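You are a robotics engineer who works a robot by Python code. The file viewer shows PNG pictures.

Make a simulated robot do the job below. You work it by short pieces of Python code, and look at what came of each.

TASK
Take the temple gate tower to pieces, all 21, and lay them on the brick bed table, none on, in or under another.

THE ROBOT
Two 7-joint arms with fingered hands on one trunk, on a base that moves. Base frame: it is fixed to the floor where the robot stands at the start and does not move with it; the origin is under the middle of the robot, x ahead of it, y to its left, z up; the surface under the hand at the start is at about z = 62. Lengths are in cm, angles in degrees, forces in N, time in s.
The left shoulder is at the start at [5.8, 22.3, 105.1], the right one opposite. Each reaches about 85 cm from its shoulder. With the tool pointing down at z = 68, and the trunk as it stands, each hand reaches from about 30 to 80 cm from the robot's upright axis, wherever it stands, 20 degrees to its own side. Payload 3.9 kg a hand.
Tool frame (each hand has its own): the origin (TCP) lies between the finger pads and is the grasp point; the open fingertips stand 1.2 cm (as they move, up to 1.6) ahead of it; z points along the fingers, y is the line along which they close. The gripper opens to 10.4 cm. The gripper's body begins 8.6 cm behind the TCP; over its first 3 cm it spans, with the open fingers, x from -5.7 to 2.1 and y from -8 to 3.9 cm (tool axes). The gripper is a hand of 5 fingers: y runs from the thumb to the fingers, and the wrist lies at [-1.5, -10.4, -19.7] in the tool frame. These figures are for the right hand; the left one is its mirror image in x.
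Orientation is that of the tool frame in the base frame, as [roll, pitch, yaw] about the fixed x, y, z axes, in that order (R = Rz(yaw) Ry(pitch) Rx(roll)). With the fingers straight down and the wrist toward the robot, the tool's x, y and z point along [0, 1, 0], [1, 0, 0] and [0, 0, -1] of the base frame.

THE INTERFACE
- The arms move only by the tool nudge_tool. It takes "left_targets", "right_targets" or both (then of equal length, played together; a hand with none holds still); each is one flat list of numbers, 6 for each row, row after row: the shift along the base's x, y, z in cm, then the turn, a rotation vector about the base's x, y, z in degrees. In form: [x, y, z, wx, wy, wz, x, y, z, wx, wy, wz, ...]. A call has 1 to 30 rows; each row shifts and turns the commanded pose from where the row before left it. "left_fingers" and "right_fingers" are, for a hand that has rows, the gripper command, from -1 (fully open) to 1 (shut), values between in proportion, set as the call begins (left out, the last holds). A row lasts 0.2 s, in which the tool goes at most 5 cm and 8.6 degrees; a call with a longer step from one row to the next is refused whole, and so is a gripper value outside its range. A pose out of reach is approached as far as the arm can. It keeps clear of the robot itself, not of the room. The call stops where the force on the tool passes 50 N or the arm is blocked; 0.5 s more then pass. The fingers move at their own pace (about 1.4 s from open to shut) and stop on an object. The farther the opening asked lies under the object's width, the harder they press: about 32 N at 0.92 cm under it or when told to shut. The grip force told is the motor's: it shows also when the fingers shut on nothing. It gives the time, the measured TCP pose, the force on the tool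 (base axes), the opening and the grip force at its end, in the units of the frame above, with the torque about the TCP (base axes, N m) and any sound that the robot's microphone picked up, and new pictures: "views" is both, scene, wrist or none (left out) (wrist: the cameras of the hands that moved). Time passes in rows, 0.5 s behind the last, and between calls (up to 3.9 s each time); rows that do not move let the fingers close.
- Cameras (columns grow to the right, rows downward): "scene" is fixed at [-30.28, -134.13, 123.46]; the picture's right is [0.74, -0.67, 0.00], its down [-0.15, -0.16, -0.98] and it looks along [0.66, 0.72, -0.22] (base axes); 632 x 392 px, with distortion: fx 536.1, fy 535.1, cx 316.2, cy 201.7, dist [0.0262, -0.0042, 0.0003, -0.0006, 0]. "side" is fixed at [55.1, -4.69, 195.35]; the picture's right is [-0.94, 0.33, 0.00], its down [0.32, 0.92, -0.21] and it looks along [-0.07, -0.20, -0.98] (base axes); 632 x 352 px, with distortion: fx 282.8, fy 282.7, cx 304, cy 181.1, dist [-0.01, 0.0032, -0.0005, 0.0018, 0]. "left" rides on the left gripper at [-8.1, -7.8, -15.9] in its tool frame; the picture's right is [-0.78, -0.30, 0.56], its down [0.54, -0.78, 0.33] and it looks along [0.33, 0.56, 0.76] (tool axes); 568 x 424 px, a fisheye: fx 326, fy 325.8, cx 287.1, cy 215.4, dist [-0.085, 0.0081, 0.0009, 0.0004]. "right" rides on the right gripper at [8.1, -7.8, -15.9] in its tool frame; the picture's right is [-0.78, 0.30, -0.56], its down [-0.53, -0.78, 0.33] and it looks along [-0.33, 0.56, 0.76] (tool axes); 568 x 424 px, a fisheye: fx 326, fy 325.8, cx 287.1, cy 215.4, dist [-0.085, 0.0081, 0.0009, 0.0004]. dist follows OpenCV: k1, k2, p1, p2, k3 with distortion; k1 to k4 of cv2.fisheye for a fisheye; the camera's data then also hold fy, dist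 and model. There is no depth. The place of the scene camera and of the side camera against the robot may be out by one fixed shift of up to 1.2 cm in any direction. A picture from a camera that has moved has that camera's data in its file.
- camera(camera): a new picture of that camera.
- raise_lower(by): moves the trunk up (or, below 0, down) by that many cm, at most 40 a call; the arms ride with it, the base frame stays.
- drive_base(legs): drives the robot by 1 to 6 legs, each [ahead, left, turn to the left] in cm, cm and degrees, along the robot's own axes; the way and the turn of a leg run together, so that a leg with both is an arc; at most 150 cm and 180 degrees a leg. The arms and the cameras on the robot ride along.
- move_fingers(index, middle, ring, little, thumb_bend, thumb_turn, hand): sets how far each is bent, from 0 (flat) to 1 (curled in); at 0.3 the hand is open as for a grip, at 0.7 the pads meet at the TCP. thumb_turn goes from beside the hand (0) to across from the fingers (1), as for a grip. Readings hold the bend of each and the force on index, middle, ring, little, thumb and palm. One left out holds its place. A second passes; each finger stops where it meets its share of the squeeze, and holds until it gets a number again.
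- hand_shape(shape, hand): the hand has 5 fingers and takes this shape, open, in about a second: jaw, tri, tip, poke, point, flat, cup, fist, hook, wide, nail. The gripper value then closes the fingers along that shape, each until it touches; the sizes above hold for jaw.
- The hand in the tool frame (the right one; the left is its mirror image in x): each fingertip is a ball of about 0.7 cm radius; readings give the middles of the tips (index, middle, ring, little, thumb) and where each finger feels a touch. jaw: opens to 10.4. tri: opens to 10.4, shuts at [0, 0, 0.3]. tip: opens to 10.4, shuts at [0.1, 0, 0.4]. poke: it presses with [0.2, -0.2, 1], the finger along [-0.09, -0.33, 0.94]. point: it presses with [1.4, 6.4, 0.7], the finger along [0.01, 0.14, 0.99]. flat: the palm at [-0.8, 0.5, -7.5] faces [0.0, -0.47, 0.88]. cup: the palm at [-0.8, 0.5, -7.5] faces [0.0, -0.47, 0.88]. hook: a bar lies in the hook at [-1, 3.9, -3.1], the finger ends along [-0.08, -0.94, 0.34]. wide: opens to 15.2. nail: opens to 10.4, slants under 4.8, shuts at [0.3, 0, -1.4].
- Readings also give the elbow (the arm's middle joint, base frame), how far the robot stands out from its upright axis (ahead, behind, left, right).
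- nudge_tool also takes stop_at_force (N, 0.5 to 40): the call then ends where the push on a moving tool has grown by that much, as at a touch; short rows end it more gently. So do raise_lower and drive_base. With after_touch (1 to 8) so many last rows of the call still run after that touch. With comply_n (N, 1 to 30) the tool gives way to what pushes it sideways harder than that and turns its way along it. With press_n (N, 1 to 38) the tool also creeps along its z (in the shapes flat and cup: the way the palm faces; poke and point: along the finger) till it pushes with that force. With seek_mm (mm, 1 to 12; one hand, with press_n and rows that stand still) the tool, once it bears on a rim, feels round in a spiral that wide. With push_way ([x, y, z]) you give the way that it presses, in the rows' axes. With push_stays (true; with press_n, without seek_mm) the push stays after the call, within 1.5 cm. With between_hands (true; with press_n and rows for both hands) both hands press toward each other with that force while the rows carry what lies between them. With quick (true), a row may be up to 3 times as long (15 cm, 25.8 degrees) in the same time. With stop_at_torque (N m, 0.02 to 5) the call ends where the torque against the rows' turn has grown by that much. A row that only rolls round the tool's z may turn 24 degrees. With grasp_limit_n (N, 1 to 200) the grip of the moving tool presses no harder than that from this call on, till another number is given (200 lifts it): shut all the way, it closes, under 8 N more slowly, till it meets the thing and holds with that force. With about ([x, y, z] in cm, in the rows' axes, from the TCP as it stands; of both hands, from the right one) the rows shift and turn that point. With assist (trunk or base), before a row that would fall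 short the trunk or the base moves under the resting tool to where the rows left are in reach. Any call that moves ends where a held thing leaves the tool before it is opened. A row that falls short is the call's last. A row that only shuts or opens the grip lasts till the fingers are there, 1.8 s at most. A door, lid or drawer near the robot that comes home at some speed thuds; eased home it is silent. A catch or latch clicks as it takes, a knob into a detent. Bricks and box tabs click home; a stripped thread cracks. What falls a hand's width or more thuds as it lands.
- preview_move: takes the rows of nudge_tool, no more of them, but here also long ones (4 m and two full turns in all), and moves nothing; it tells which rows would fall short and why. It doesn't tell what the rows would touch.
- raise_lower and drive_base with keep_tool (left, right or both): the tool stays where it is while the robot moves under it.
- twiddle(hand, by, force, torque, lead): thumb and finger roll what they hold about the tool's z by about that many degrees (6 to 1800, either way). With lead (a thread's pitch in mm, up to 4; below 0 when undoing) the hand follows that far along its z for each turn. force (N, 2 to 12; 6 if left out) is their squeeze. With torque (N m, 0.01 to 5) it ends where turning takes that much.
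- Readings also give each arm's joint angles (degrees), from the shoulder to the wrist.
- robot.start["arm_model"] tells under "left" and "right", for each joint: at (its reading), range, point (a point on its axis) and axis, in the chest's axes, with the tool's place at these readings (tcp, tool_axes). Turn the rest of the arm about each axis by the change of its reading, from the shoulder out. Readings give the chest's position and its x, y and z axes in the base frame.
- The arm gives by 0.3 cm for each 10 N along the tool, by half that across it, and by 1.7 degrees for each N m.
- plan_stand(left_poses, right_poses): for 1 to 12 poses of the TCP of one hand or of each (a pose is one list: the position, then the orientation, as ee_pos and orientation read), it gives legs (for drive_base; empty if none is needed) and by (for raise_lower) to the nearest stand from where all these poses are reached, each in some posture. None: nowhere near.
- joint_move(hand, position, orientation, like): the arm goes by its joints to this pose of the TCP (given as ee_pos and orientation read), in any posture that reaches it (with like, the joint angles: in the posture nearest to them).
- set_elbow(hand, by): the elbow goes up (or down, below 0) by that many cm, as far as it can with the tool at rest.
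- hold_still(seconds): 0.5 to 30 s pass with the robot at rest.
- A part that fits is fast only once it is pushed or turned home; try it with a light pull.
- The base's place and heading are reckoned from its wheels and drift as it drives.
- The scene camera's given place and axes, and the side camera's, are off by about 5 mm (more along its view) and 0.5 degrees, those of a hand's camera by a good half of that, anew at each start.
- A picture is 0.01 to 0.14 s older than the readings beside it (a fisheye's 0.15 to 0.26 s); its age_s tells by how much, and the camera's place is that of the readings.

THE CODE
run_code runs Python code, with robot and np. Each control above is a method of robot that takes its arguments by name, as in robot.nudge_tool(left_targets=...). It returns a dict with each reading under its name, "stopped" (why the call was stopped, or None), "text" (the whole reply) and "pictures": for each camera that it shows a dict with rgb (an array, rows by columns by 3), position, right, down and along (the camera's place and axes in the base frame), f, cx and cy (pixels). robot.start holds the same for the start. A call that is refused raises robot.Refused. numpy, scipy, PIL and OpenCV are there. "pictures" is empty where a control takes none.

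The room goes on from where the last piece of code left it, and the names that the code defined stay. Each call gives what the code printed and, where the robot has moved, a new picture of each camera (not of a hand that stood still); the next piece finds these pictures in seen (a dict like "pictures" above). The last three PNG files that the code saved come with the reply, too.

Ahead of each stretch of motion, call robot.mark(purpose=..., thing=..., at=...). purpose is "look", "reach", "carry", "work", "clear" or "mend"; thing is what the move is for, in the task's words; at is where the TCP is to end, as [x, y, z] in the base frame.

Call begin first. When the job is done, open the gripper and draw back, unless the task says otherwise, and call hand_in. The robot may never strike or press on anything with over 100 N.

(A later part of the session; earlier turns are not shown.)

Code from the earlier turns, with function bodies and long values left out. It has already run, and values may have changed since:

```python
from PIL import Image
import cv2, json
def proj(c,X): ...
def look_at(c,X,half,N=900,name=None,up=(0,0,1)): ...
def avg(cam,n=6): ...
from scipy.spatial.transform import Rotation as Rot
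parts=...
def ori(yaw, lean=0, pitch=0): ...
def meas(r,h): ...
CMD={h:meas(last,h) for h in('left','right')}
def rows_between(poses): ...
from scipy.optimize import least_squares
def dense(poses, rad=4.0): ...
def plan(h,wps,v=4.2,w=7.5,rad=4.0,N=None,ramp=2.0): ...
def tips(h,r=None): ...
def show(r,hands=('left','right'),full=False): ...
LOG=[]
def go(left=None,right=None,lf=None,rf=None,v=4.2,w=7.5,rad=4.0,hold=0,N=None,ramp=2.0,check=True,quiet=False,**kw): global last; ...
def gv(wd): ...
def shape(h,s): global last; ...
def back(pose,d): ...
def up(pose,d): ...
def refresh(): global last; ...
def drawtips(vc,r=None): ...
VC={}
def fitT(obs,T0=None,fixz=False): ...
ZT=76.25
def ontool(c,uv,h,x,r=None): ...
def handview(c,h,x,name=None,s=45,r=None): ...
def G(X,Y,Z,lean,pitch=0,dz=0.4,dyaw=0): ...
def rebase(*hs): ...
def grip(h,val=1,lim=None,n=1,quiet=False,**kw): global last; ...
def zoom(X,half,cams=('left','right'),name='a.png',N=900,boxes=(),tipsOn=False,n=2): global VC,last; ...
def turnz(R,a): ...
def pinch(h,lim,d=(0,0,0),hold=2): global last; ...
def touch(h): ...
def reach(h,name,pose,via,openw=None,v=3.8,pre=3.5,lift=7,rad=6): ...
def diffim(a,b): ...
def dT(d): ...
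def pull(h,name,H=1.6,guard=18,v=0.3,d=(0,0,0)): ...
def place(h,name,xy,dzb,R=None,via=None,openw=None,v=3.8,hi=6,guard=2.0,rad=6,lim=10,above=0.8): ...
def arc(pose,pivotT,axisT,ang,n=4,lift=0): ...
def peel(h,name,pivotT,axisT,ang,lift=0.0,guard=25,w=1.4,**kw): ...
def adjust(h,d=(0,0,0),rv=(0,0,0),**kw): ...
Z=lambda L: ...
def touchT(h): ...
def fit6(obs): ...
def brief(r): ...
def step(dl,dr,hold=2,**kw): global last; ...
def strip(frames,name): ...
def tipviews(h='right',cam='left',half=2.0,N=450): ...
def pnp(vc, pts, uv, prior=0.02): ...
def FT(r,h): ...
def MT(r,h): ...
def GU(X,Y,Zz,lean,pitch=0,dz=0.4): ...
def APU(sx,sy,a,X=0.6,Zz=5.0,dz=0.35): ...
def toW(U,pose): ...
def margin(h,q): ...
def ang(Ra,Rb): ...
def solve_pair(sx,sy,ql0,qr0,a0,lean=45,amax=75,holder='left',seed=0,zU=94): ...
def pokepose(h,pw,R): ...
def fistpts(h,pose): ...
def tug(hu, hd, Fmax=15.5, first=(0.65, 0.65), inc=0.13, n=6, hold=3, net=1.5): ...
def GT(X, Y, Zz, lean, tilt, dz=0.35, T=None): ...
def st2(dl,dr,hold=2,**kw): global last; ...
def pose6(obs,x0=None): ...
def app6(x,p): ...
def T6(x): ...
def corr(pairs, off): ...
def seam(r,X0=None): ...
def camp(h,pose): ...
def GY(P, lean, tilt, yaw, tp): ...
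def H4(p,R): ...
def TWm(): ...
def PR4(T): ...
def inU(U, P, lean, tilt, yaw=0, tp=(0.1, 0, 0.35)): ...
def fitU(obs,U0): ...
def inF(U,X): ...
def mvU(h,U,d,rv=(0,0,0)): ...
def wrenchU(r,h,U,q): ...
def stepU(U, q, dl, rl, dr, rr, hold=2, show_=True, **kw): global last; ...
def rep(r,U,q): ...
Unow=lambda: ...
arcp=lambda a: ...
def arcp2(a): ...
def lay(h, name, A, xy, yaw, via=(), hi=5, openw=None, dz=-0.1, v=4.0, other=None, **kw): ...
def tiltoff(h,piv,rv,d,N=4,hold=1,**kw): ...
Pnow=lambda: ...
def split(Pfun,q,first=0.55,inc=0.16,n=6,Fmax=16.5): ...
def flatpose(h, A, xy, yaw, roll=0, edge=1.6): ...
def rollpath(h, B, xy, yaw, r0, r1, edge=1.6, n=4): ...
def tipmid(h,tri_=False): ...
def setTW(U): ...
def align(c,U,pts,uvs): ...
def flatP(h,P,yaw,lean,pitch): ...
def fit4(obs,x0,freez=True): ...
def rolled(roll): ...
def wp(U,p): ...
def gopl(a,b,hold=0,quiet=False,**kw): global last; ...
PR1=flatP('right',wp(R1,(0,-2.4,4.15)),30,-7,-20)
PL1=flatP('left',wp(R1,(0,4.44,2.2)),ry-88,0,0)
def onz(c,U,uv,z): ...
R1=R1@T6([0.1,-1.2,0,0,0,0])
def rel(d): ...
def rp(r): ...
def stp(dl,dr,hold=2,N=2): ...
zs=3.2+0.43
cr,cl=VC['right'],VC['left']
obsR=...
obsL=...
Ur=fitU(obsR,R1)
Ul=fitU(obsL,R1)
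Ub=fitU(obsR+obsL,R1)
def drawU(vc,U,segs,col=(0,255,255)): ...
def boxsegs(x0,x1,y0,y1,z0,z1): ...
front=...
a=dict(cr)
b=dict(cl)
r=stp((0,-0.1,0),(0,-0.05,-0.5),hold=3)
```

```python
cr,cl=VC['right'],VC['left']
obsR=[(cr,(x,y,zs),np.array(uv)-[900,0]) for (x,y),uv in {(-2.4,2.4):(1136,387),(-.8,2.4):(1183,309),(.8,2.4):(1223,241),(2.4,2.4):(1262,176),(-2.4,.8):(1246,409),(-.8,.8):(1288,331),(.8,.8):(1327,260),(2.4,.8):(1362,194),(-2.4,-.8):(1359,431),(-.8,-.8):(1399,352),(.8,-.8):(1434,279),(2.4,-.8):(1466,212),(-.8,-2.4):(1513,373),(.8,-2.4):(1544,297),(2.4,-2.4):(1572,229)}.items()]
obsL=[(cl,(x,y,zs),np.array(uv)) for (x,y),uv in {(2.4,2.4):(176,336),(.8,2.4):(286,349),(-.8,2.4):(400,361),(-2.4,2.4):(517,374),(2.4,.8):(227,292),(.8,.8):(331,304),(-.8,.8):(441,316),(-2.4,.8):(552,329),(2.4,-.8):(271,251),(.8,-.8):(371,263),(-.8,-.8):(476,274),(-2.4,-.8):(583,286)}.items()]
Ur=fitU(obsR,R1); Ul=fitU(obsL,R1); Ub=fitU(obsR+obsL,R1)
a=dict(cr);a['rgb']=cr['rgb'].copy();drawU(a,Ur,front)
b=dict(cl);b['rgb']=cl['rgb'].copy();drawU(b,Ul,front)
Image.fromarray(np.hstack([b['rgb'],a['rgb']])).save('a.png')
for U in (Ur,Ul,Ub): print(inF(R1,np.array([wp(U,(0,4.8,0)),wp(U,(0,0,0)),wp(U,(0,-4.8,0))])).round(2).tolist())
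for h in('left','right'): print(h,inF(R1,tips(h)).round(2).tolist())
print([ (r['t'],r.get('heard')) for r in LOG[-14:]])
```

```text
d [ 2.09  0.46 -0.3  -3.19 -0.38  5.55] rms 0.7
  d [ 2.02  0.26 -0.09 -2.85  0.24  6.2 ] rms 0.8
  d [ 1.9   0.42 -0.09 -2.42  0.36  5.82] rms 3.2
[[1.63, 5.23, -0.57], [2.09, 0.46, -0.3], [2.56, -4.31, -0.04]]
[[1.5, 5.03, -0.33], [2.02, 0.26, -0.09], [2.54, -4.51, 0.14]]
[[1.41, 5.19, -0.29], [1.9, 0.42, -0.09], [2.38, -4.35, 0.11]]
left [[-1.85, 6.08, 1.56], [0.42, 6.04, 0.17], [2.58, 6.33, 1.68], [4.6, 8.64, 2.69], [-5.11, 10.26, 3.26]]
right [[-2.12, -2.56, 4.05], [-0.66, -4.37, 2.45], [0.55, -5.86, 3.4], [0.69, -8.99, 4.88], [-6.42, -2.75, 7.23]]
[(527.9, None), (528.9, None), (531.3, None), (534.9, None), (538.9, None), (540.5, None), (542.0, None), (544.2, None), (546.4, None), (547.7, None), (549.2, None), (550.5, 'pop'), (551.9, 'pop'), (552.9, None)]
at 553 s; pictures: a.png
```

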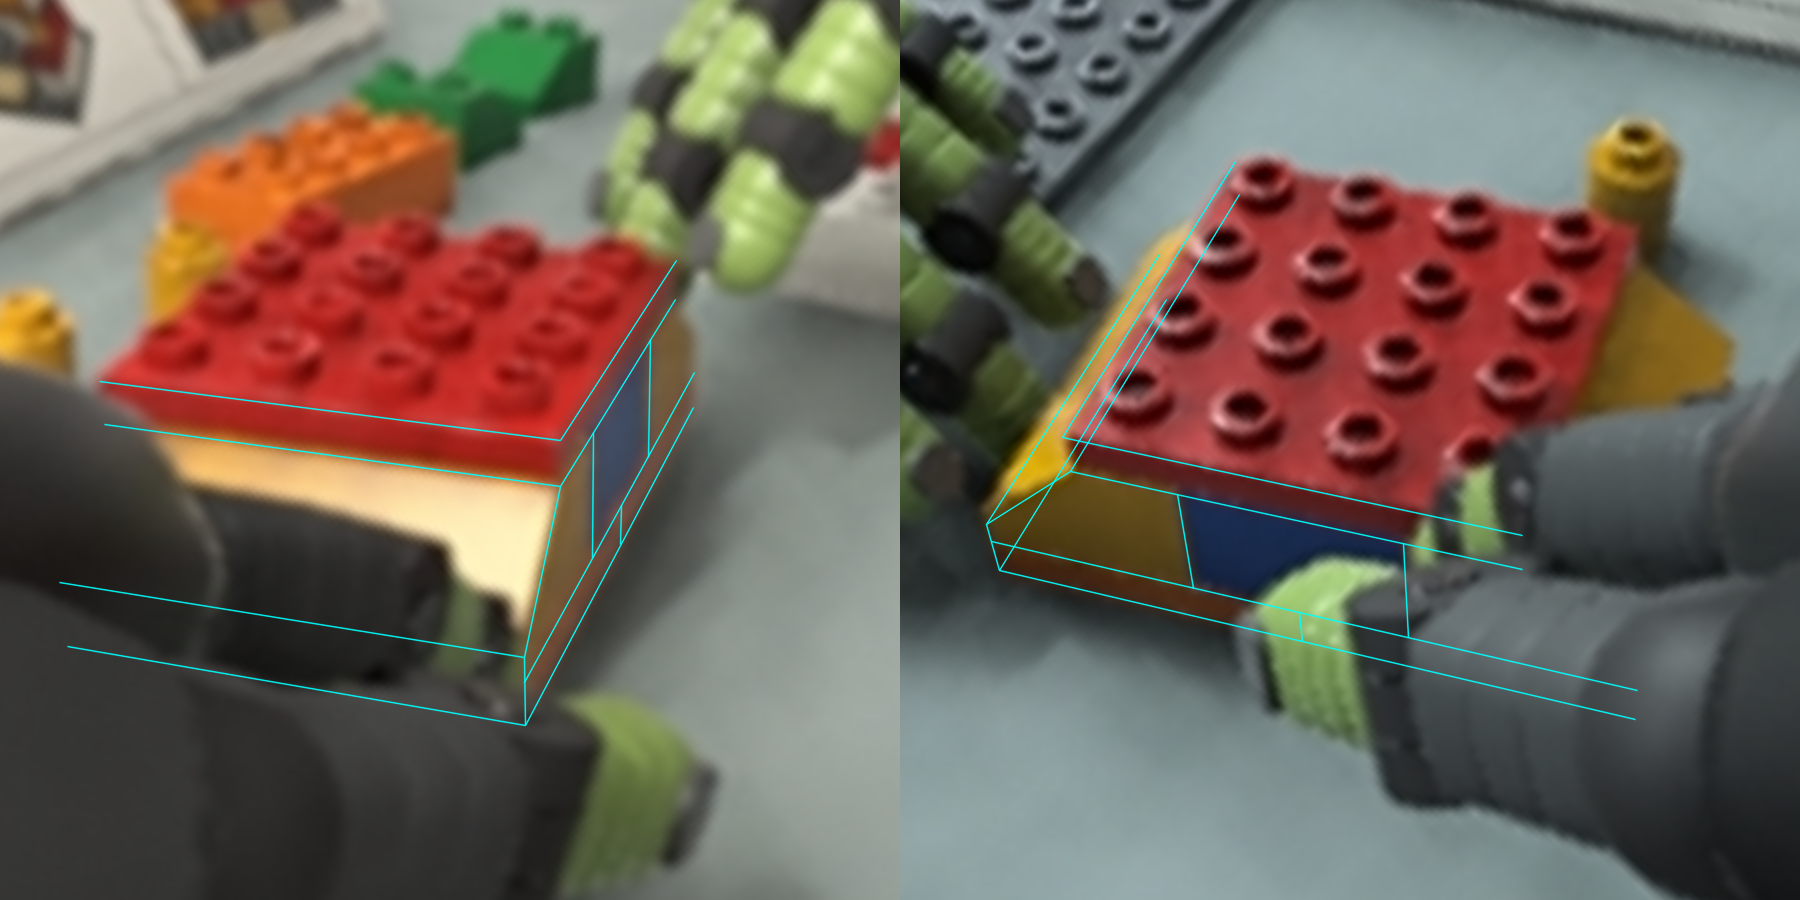

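```python
print({k:v for k,v in parts.items()})
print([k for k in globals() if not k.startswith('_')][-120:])
c=avg('scene',16); vc=look_at(c,wp(R1,(2,-1,0.3)),7,1000); VC['scene']=vc
im=np.clip((vc['rgb']/255.)**0.6*255,0,255).astype(np.uint8)
c=avg('left',10); vl=look_at(c,wp(R1,(0,-1,0.0)),4,1000)
Image.fromarray(np.hstack([im,np.clip((vl['rgb']/255.)**0.6*255,0,255).astype(np.uint8)])).save('a.png')
```

```text
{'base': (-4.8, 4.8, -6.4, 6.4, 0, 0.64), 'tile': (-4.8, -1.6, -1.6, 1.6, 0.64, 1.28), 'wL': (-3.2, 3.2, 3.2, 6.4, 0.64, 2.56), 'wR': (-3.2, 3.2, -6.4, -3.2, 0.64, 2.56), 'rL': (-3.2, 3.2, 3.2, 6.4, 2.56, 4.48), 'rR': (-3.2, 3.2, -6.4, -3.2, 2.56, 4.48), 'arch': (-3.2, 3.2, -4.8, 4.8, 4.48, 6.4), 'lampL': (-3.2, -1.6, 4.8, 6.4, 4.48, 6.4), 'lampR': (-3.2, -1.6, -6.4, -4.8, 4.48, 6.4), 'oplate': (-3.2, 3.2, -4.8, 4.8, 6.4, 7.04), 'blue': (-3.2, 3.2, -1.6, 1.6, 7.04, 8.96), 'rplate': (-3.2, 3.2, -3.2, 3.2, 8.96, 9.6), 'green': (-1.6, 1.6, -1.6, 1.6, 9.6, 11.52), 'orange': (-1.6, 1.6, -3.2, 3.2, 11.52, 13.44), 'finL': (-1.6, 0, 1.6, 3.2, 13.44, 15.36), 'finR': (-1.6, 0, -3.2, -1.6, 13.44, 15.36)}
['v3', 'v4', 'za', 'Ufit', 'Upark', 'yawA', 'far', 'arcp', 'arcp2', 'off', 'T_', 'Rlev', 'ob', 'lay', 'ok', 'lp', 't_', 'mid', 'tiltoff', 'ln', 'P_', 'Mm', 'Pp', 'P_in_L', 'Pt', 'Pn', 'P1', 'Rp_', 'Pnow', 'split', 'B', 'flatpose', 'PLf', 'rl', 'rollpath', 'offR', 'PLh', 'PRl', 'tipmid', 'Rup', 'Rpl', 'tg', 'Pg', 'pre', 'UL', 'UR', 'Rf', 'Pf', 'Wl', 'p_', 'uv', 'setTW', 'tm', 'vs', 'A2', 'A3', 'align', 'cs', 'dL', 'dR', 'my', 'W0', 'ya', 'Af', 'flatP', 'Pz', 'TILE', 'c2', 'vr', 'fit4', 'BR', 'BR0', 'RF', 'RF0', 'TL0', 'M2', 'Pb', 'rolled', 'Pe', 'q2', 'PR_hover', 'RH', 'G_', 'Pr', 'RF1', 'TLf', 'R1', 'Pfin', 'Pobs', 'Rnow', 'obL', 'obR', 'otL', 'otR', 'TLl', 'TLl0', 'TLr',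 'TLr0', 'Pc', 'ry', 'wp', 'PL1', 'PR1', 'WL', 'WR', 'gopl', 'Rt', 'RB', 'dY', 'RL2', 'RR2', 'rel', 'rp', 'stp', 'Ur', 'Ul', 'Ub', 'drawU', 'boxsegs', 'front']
at 553 s; pictures: a.png
```

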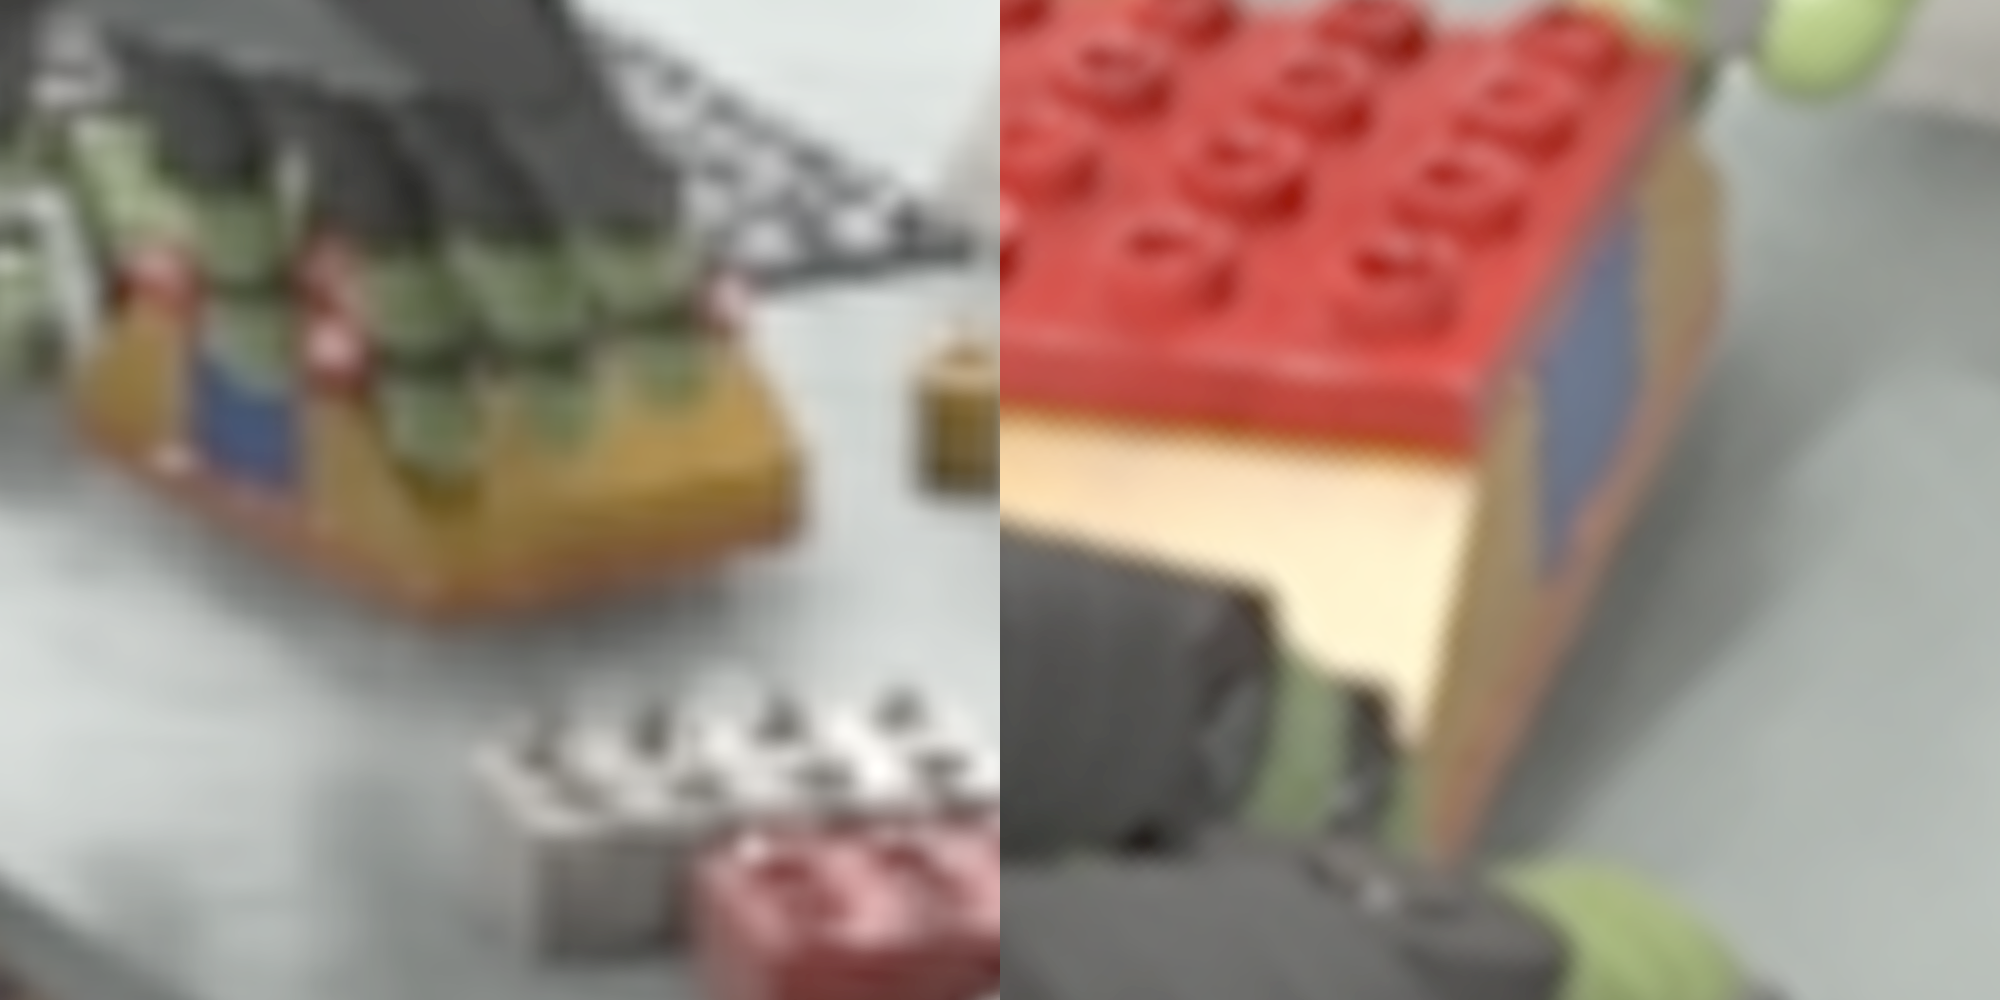

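```python
R2=R1@T6([2.02,0.38,0,0,0,5.8]); print(R2[:3,3], np.degrees(np.arctan2(R2[1,0],R2[0,0])))
def ylp(R):
    s=least_squares(lambda x:Rot.from_matrix(ori(*x)@R.T).as_rotvec(),[0,0,0]); return s.x.round(1)
print('PR1',PR1[0],ylp(PR1[1]),'PL1',PL1[0],ylp(PL1[1]))
print('now',ylp(CMD['right'][1]),ylp(CMD['left'][1]))
for r in LOG[-9:]:
    s='t %.1f '%r['t']
    for h in('left','right'):
        F=-np.array(r.get(h+'_mean force') or r[h+'_wrist_force']); p,R=meas(r,h)
        s+='| %s F %s tcp %s tip %s loc %s '%(h[0],(R1[:3,:3].T@F).round(1),inF(R1,p)[0].round(2),inF(R1,tips(h,r))[1].round(2),r[h+'_fingertips'][1])
    print(s)
```

```text
[ 49.2  -18.11  76.89] -2.400000000000001
PR1 [ 37.25 -23.93  82.96] [ 30.  -7. -20.] PL1 [47.91 -1.96 77.15] [-96.2   0.    0. ]
now [ 31.   -6.  -11.2] [-95.2  -1.4   6.3]
t 540.5 | l F [-0.3  0.4 -0.1] tcp [-1.65 16.92  1.13] tip [-0.3   6.3   3.01] loc [0.98, 10.64, -1.97] | r F [ 2.1  0.6 -8.1] tcp [-9.04 -7.55  5.45] tip [-0.18 -1.63  3.77] loc [-1.05, 10.57, -1.87] 
t 542.0 | l F [-1.1  0.4 -0.2] tcp [-1.62 16.92  1.15] tip [-0.28  6.31  3.03] loc [0.98, 10.64, -1.97] | r F [-0.1  0.1  0.3] tcp [-9.02 -9.09  7.18] tip [-0.11 -3.17  5.16] loc [-1.08, 10.66, -1.86] 
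t 544.2 | l F [ 0.  -0.1 -0.1] tcp [-1.64 16.94  1.14] tip [-0.3   6.32  3.02] loc [0.98, 10.64, -1.97] | r F [ 1.1 -0.  -5. ] tcp [-9.2  -8.94  5.62] tip [ 0.01 -2.92  4.01] loc [-1.2, 10.85, -2.11] 
t 546.4 | l F [ 2.  -6.1 -4.6] tcp [-1.29 15.23  0.22] tip [0.05 4.73 2.24] loc [1.01, 10.57, -1.89] | r F [  1.4   2.7 -12.9] tcp [-8.88 -9.03  5.35] tip [ 0.23 -2.98  4.13] loc [-1.03, 10.75, -2.12] 
t 547.7 | l F [ 2.5 -9.6 -8.4] tcp [-1.48 15.23 -0.26] tip [-0.15  4.46  2.24] loc [0.95, 10.88, -2.15] | r F [  2.7   5.3 -18.9] tcp [-9.21 -9.03  4.72] tip [ 0.14 -3.01  3.96] loc [-1.1, 10.84, -2.34] 
t 549.2 | l F [  2.2  -7.8 -11.1] tcp [-1.34 15.52 -0.78] tip [0.18 4.77 2.14] loc [1.14, 10.92, -2.43] | r F [  2.2   4.4 -24.6] tcp [-9.19 -9.23  4.36] tip [ 0.24 -2.94  4.01] loc [-0.94, 11.03, -2.45] 
t 550.5 | l F [  0.7  -7.3 -16.4] tcp [-1.53 15.66 -1.46] tip [-0.    4.78  2.02] loc [1.1, 11.15, -2.73] | r F [  1.7   3.2 -29.1] tcp [-9.39 -9.46  4.1 ] tip [-0.01 -3.16  4.06] loc [-0.98, 10.97, -2.51] 
t 551.9 | l F [  1.6 -10.3 -22.2] tcp [-1.41 15.54 -1.67] tip [0.11 5.26 1.06] loc [1.14, 10.54, -1.75] | r F [  2.    1.2 -33.4] tcp [-9.59 -9.31  3.7 ] tip [-0.02 -2.78  3.91] loc [-1.0, 11.24, -2.63] 
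t 552.9 | l F [ 0.2 -3.2 -1.5] tcp [-1.14 15.53 -1.9 ] tip [0.42 6.04 0.17] loc [1.11, 9.72, -0.98] | r F [-0.5  1.  -0.4] tcp [-9.18 -9.7   3.31] tip [-0.66 -4.37  2.45] loc [-1.34, 9.92, -1.23]
at 553 s; pictures: none, as the robot has not moved
```

```python
R1old=R1.copy(); R1=R2.copy(); setTW(R1)
rebase()
PRh=flatP('right',wp(R1,(-0.1,-1.65,5.0)),30,-7,-20)
PLh=flatP('left',wp(R1,(-0.9,4.75,3.5)),-92.4,0,0)
wl=[(CMD['left'][0]+dT([0,0.4,3.0]),CMD['left'][1]),PLh]
wr=[(CMD['right'][0]+dT([-0.2,-0.2,3.0]),CMD['right'][1]),PRh]
robot.mark(purpose='mend',thing='roof: seat both fingertips again',at=[float(x) for x in PRh[0]])
r=go(left=wl,right=wr,v=2.0,w=4,rad=1.5,hold=2)
for h in('left','right'): print(h,inF(R1,tips(h)).round(2).tolist(),r[h+'_fingertips'][1],r[h+'_joint angles'])
zoom(wp(R1,(0,0.5,2)),6.5,cams=('left','right'),name='a.png',N=900,n=4,tipsOn=True)
```

```text
L p [47.95 -2.6  78.16] T [-1.9  15.45  1.91] err [ 0.1   0.1  -0.29] [ 1.7  0.4 -0.4] F [-0.6, -0.9, 0.1] M [0.0, 0.02, -0.05] w 0.0 g 0.0 ff [0.1, 0.1, 0.0, 0.0, 0.0, 0.0]
R p [ 39.46 -24.15  83.64] T [-9.48 -6.44  7.39] err [ 0.05  0.16 -0.17] [-0.4  0.8  0.5] F [-1.6, 0.2, 0.6] M [-0.03, 0.04, 0.04] w 9.6 g 0.1 ff [0.0, 0.1, 0.0, 0.0, 0.1, 0.1]
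left [[-3.02, 5.98, 3.06], [-0.79, 4.76, 2.99], [1.37, 5.65, 3.4], [3.55, 7.68, 4.63], [-6.02, 9.74, 5.82]] [1.17, 10.62, -2.05] [81.8, 23.7, -78.0, 90.4, 92.0, -64.1, -31.8]
right [[-1.99, -0.0, 5.68], [-0.12, -1.41, 4.74], [0.45, -3.57, 5.11], [0.54, -6.59, 6.84], [-5.59, 0.49, 9.59]] [-1.08, 10.57, -2.01] [87.2, 68.5, -75.2, 122.3, -92.1, 77.5, -156.2]
at 555 s; pictures: scene, right, left, side, a.png
```

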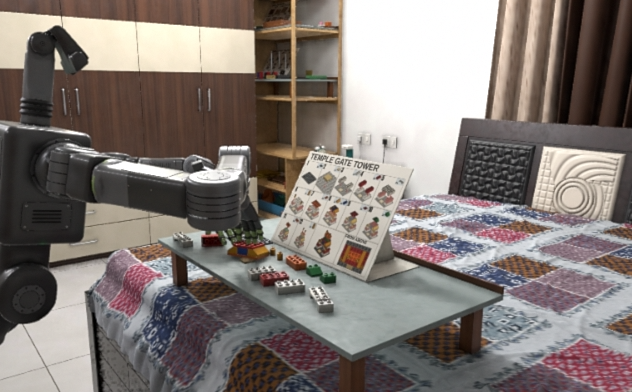

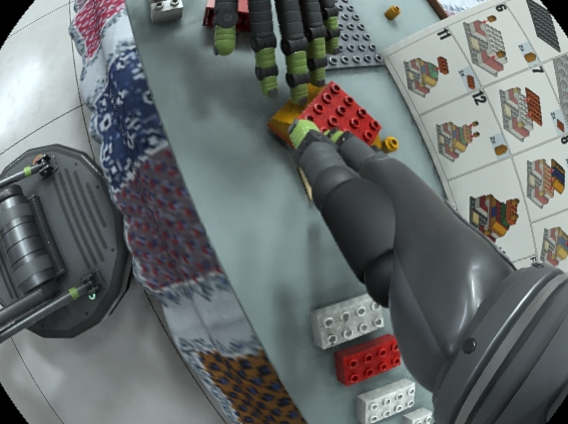

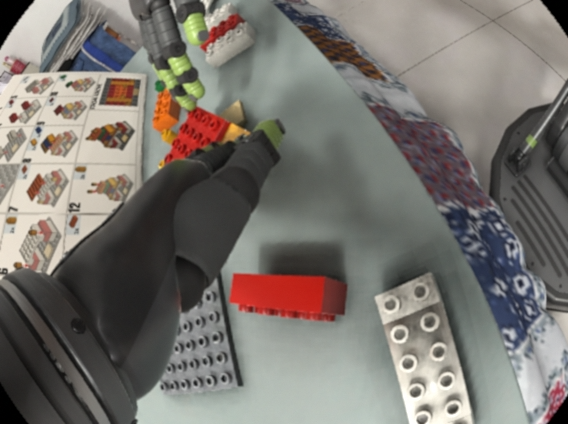

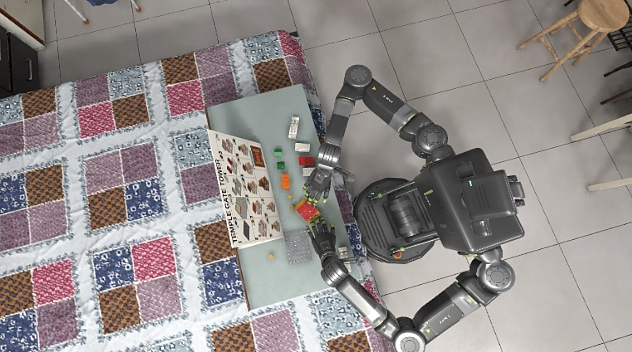

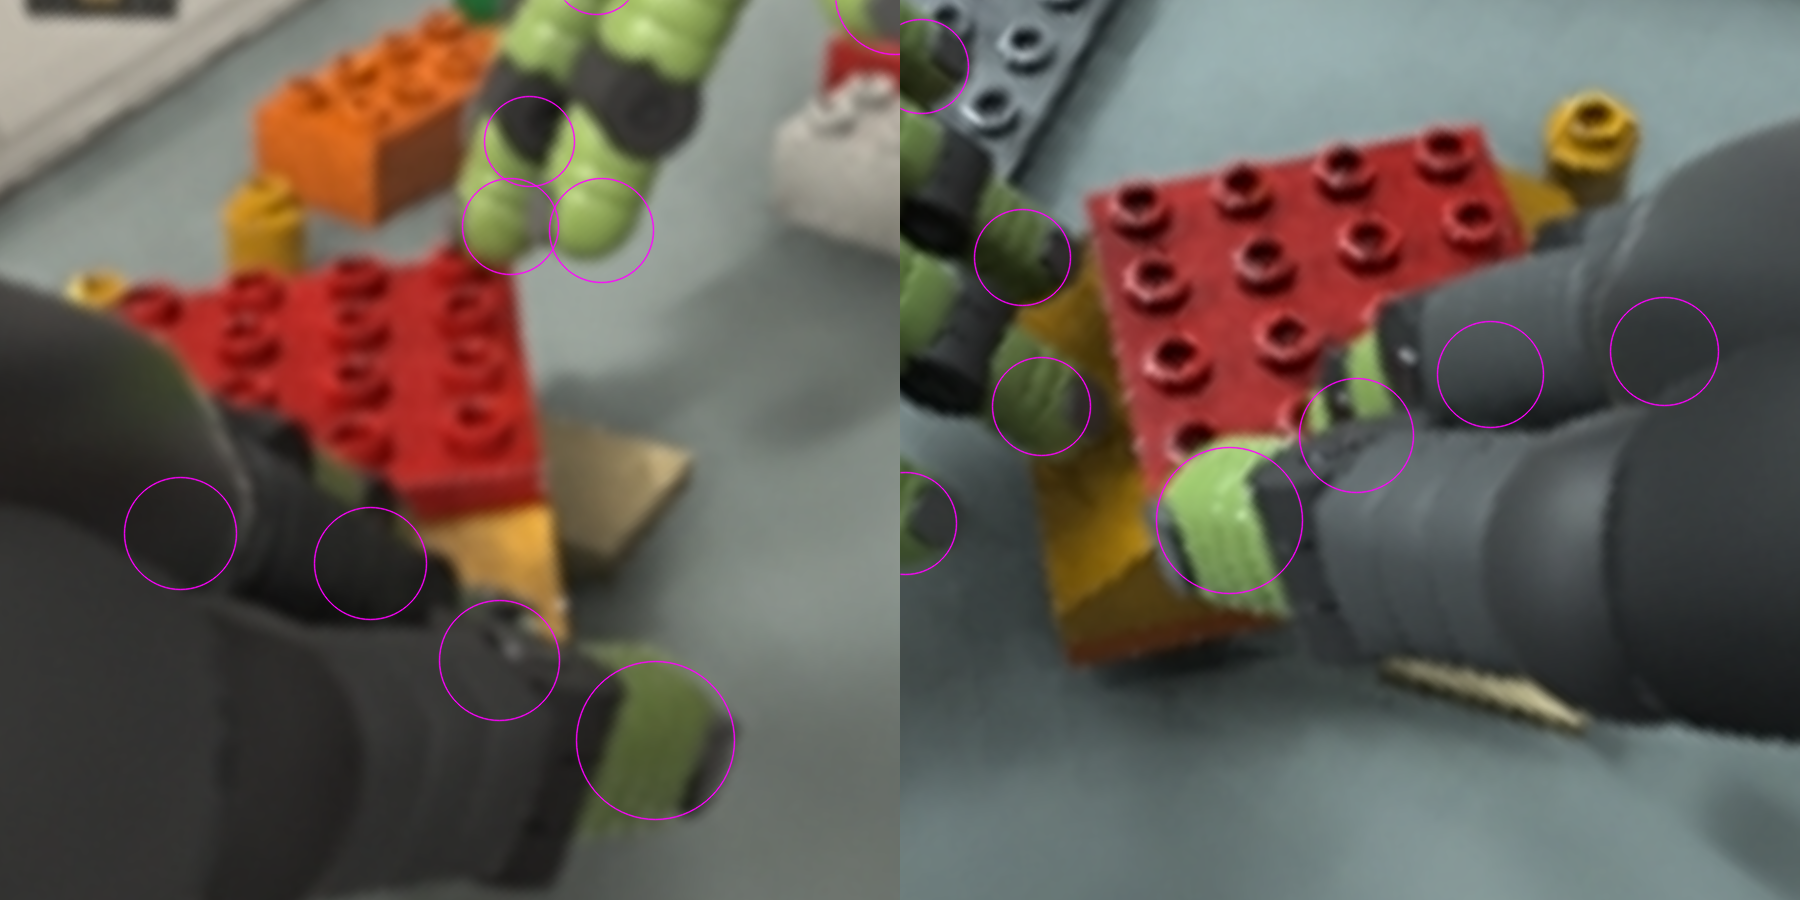

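```python
zoom(wp(R1,(0,-0.5,1)),8,cams=('left','right'),name='a.png',N=1000,n=5)
zoom(wp(R1,(0,-0.5,1)),12,cams=('scene','side'),name='b.png',N=800,n=8)
```

```text
at 555 s; pictures: a.png, b.png
```

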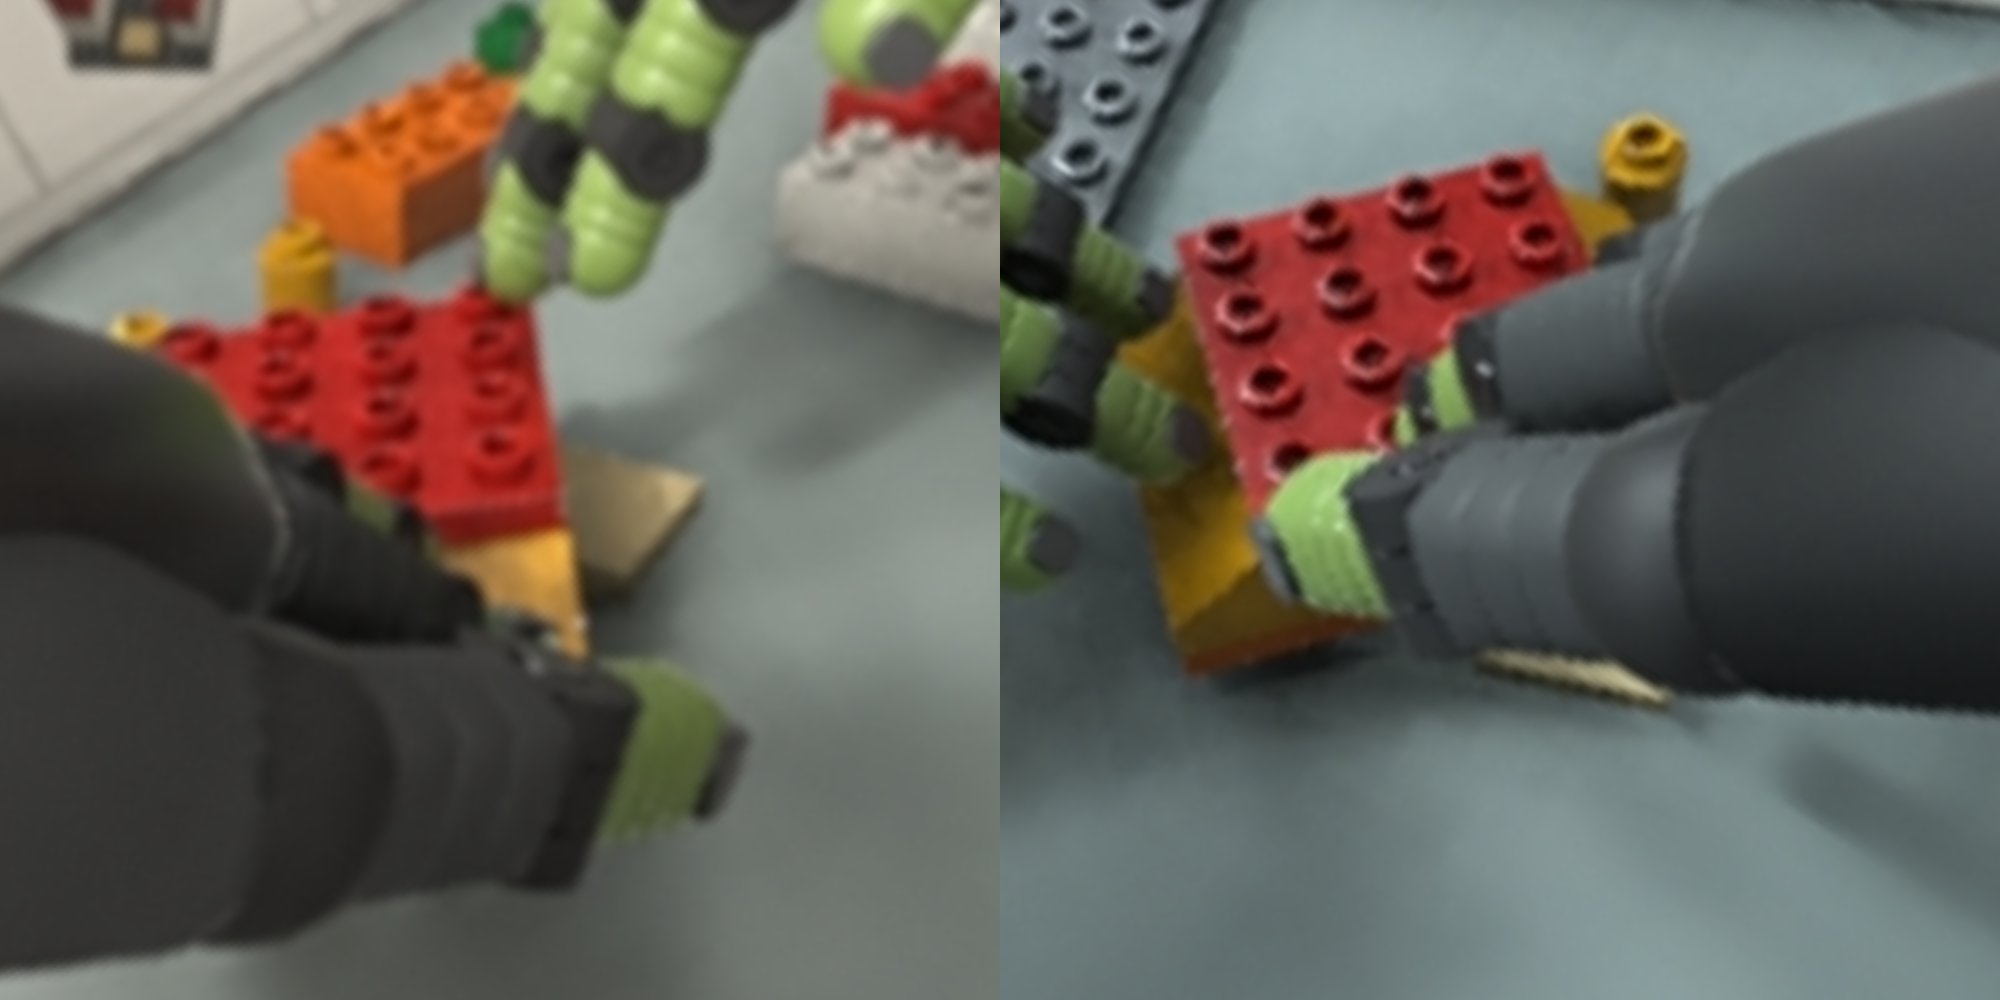

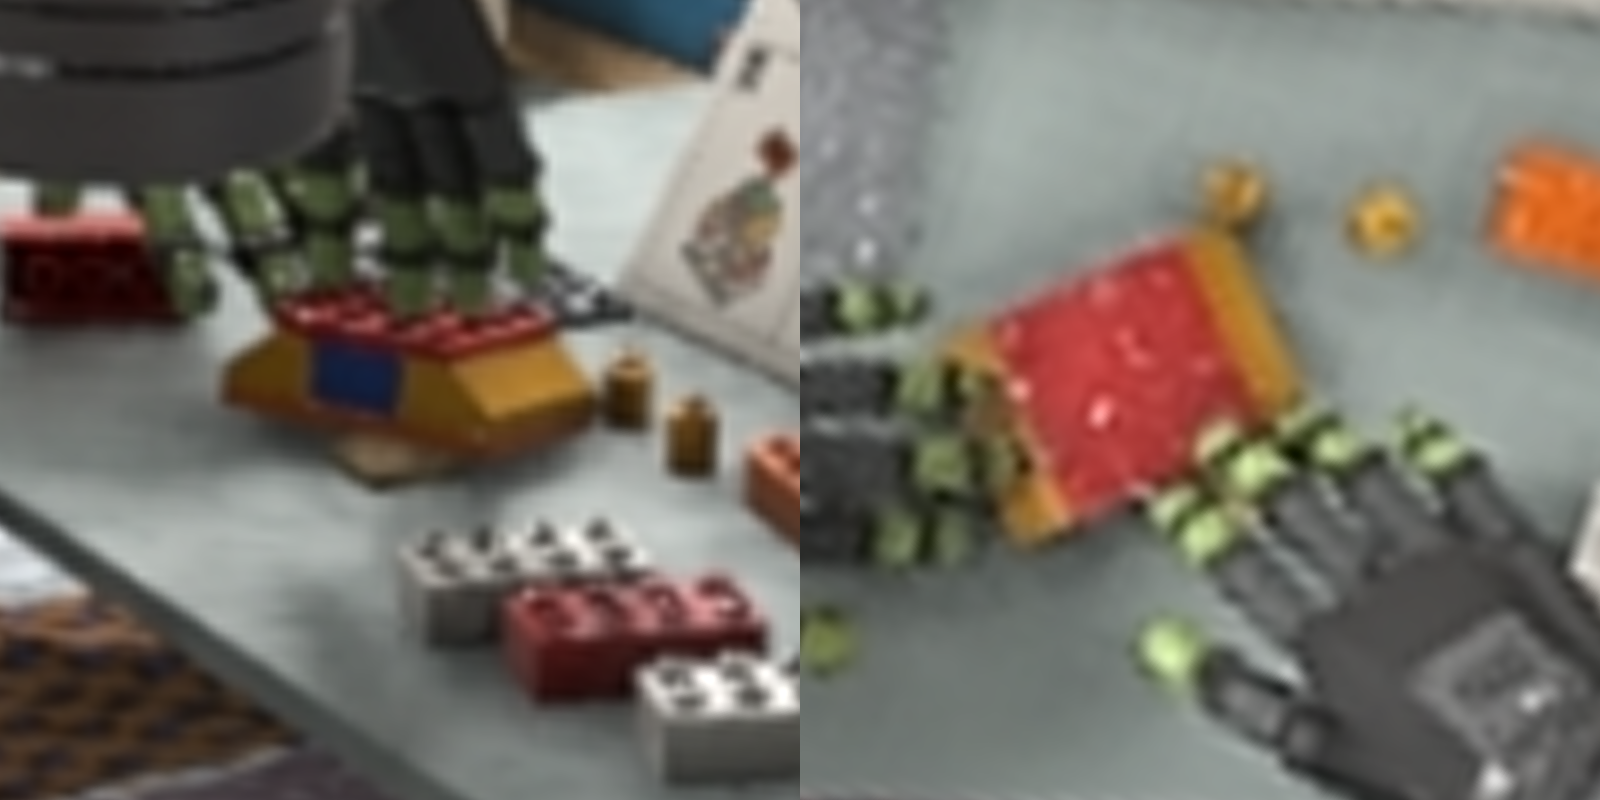

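```python
cr,cl=VC['right'],VC['left']
obsR=[(cr,(x,y,zs),np.array(uv)-[1000,0]) for (x,y),uv in {(2.4,2.4):(1224,238),(2.4,.8):(1321,215),(2.4,-.8):(1415,192),(2.4,-2.4):(1507,170),(.8,2.4):(1245,307),(.8,.8):(1344,283),(.8,-.8):(1442,259),(.8,-2.4):(1537,236),(-.8,2.4):(1268,380),(-.8,.8):(1372,353),(-2.4,2.4):(1292,457)}.items()]+[(cr,(-3.2,4.8,0),np.array([190,676]))]
obsL=[(cl,(x,y,zs),np.array(uv)) for (x,y),uv in {(-2.4,2.4):(497,445),(-2.4,.8):(494,390),(-2.4,-.8):(490,340),(-.8,2.4):(385,460),(-.8,.8):(384,404),(-.8,-.8):(384,354),(-.8,-2.4):(385,310),(.8,-.8):(283,368),(.8,-2.4):(288,323),(2.4,-2.4):(192,336)}.items()]
U0=R1@T6([1,0,0,0,0,28])
Ur=fitU(obsR,U0); Ul=fitU(obsL,U0); Ub=fitU(obsR+obsL,U0)
for U in (Ur,Ul,Ub): print(U[:3,3].round(2),Rot.from_matrix(U[:3,:3]).as_euler('xyz',degrees=True).round(1),[round(wp(U,(x,y,0))[2]-ZT,2) for x,y in((3.2,4.8),(3.2,-4.8),(-3.2,-4.8),(-3.2,4.8))])
I4=np.eye(4)
for nm,c,uv,z in [('tile FR top L',cl,(703,478),.64),('tile edge L',cl,(570,447),.64),('tile FL top L',cl,(622,572),.64),('tile FL top R',cr,(475,652),.64),('tile FR top R',cr,(671,694),.64),('tile FR bot R',cr,(666,708),0),('fin R',cr,(642,136),2.35),('fin L',cl,(138,325),2.35),('lamp L',cl,(300,230),2.35)]:
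    X=onz(c,I4,uv,ZT+z); print(nm,X.round(2),'roof',inF(Ub,X)[0].round(2))
for r in LOG[::-1]:
    if r.get('right_shape')=='tri' and 5.5<r['right_grip_width']<7: print(r['t'],r['right_grip_width'],r['right_fingertips'],r['right_finger forces'],r['right_bend']); break
for r in LOG[::-1]:
    if r.get('left_shape')=='tri' and 5.5<r['left_grip_width']<7: print(r['t'],r['left_grip_width'],r['left_fingertips'],r['left_finger forces'],r['left_bend']); break
for r in LOG[::-1]:
    if r.get('right_shape')=='tri' and 7.5<r['right_grip_width']<11: print(r['t'],r['right_grip_width'],r['right_fingertips'],r['right_finger forces'],r['right_bend']); break
```

```text
d [ 1.11  0.61 -0.53 -0.1   7.11 -2.5 ] rms 0.9
  d [ 0.98  0.47 -0.19  1.38  7.29 -2.58] rms 0.9
  d [ 0.78  0.63 -0.12 -0.07  9.63 -2.1 ] rms 3.9
[ 50.94 -17.13  76.36] [-0.3  7.1 23.1] [np.float64(-0.31), np.float64(-0.26), np.float64(0.53), np.float64(0.48)]
[ 50.88 -17.31  76.7 ] [ 1.2  7.3 23.1] [np.float64(0.14), np.float64(-0.06), np.float64(0.75), np.float64(0.96)]
[ 50.64 -17.25  76.77] [-0.3  9.6 23.5] [np.float64(-0.04), np.float64(0.0), np.float64(1.07), np.float64(1.03)]
tile FR top L [ 46.66 -21.93  76.89] roof [-5.46 -2.7  -0.81]
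tile edge L [ 49.14 -22.11  76.89] roof [-3.28 -3.86 -0.45]
tile FL top L [ 47.13 -18.74  76.89] roof [-3.77  0.03 -0.51]
tile FL top R [ 46.94 -18.45  76.89] roof [-3.84  0.38 -0.52]
tile FR top R [ 46.52 -21.58  76.89] roof [-5.44 -2.33 -0.81]
tile FR bot R [ 46.56 -21.55  76.25] roof [-5.29 -2.31 -1.43]
fin R [ 56.42 -20.42  78.6 ] roof [ 3.68 -5.23  2.46]
fin L [ 56.86 -20.73  78.6 ] roof [ 3.96 -5.68  2.51]
lamp L [ 55.88 -25.38  78.6 ] roof [ 1.24 -9.55  2.03]
151.1 6.74 [[-0.94, 4.07, 0.45], [0.9, 4.18, 0.34], [2.52, -0.74, -5.67], [3.65, -1.01, -6.24], [-0.04, -4.3, 0.34]] [0.0, 0.0, 0.1, 0.0, 0.1, 0.1] [0.43, 0.44, 0.95, 0.96, 0.45, 0.99]
at 555 s; pictures: none, as the robot has not moved
```

```python
RF2=H4(np.array([50.8,-17.25,ZT+0.43]),Rot.from_euler('xyz',[0,7.5,23.2],degrees=True).as_matrix())
PG=inU(RF2,(0,-3.25,1.05),-8,0,0,tp=(0,0,0.37))
print(PG[0],ylp(PG[1]))
PLb=(CMD['left'][0]+np.array([0,3.0,1.5]),CMD['left'][1])
hov=(PG[0]-PG[1][:,2]*6.5,PG[1])
robot.mark(purpose='mend',thing='roof: take it again to set it on the tile',at=[float(x) for x in PG[0]])
print(robot.preview_move(right_targets=rows_between([CMD['right'],hov,PG]))['text'] if False else '')
r=go(left=[PLb],right=[up(CMD['right'],1.5),hov],v=3,w=6,rad=2)
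print(r['right_joint angles'])
shape('right','tri')
zoom(wp(RF2,(0,-2,1.5)),8,cams=('left','right'),name='a.png',N=1000,n=3,tipsOn=True)
```

```text
[ 52.27 -20.21  78.08] [22.1 -7.9 -7.6]

L p [47.72  0.3  79.63] T [-2.25 18.34  3.38] err [-0.13  0.   -0.32] [ 1.7  0.3 -0.4] F [0.2, 0.2, -0.3] M [0.0, -0.03, 0.0] w 0.0 g 0.0 ff [0.1, 0.0, 0.0, 0.0, 0.1, 0.1]
R p [ 53.33 -20.6   84.16] T [ 4.23 -2.31  7.91] err [-0.07  0.11 -0.31] [-0.2  0.9  0.1] F [0.2, -0.3, -0.3] M [-0.02, 0.04, -0.04] w 9.6 g 0.0 ff [0.0, 0.0, 0.0, 0.1, 0.0, 0.0]
[87.4, 54.8, -74.8, 102.8, -101.1, 67.6, -152.5]
right tri [[0.84, 6.17, 0.2], [-0.86, 6.12, 0.37], [-2.49, -0.77, -5.2], [-3.68, -0.78, -5.56], [1.12, -5.19, 0.43]] [0.28, 0.29, 0.93, 0.92, 0.32, 0.86] 10.0
at 558 s; pictures: scene, right, left, side, a.png
```

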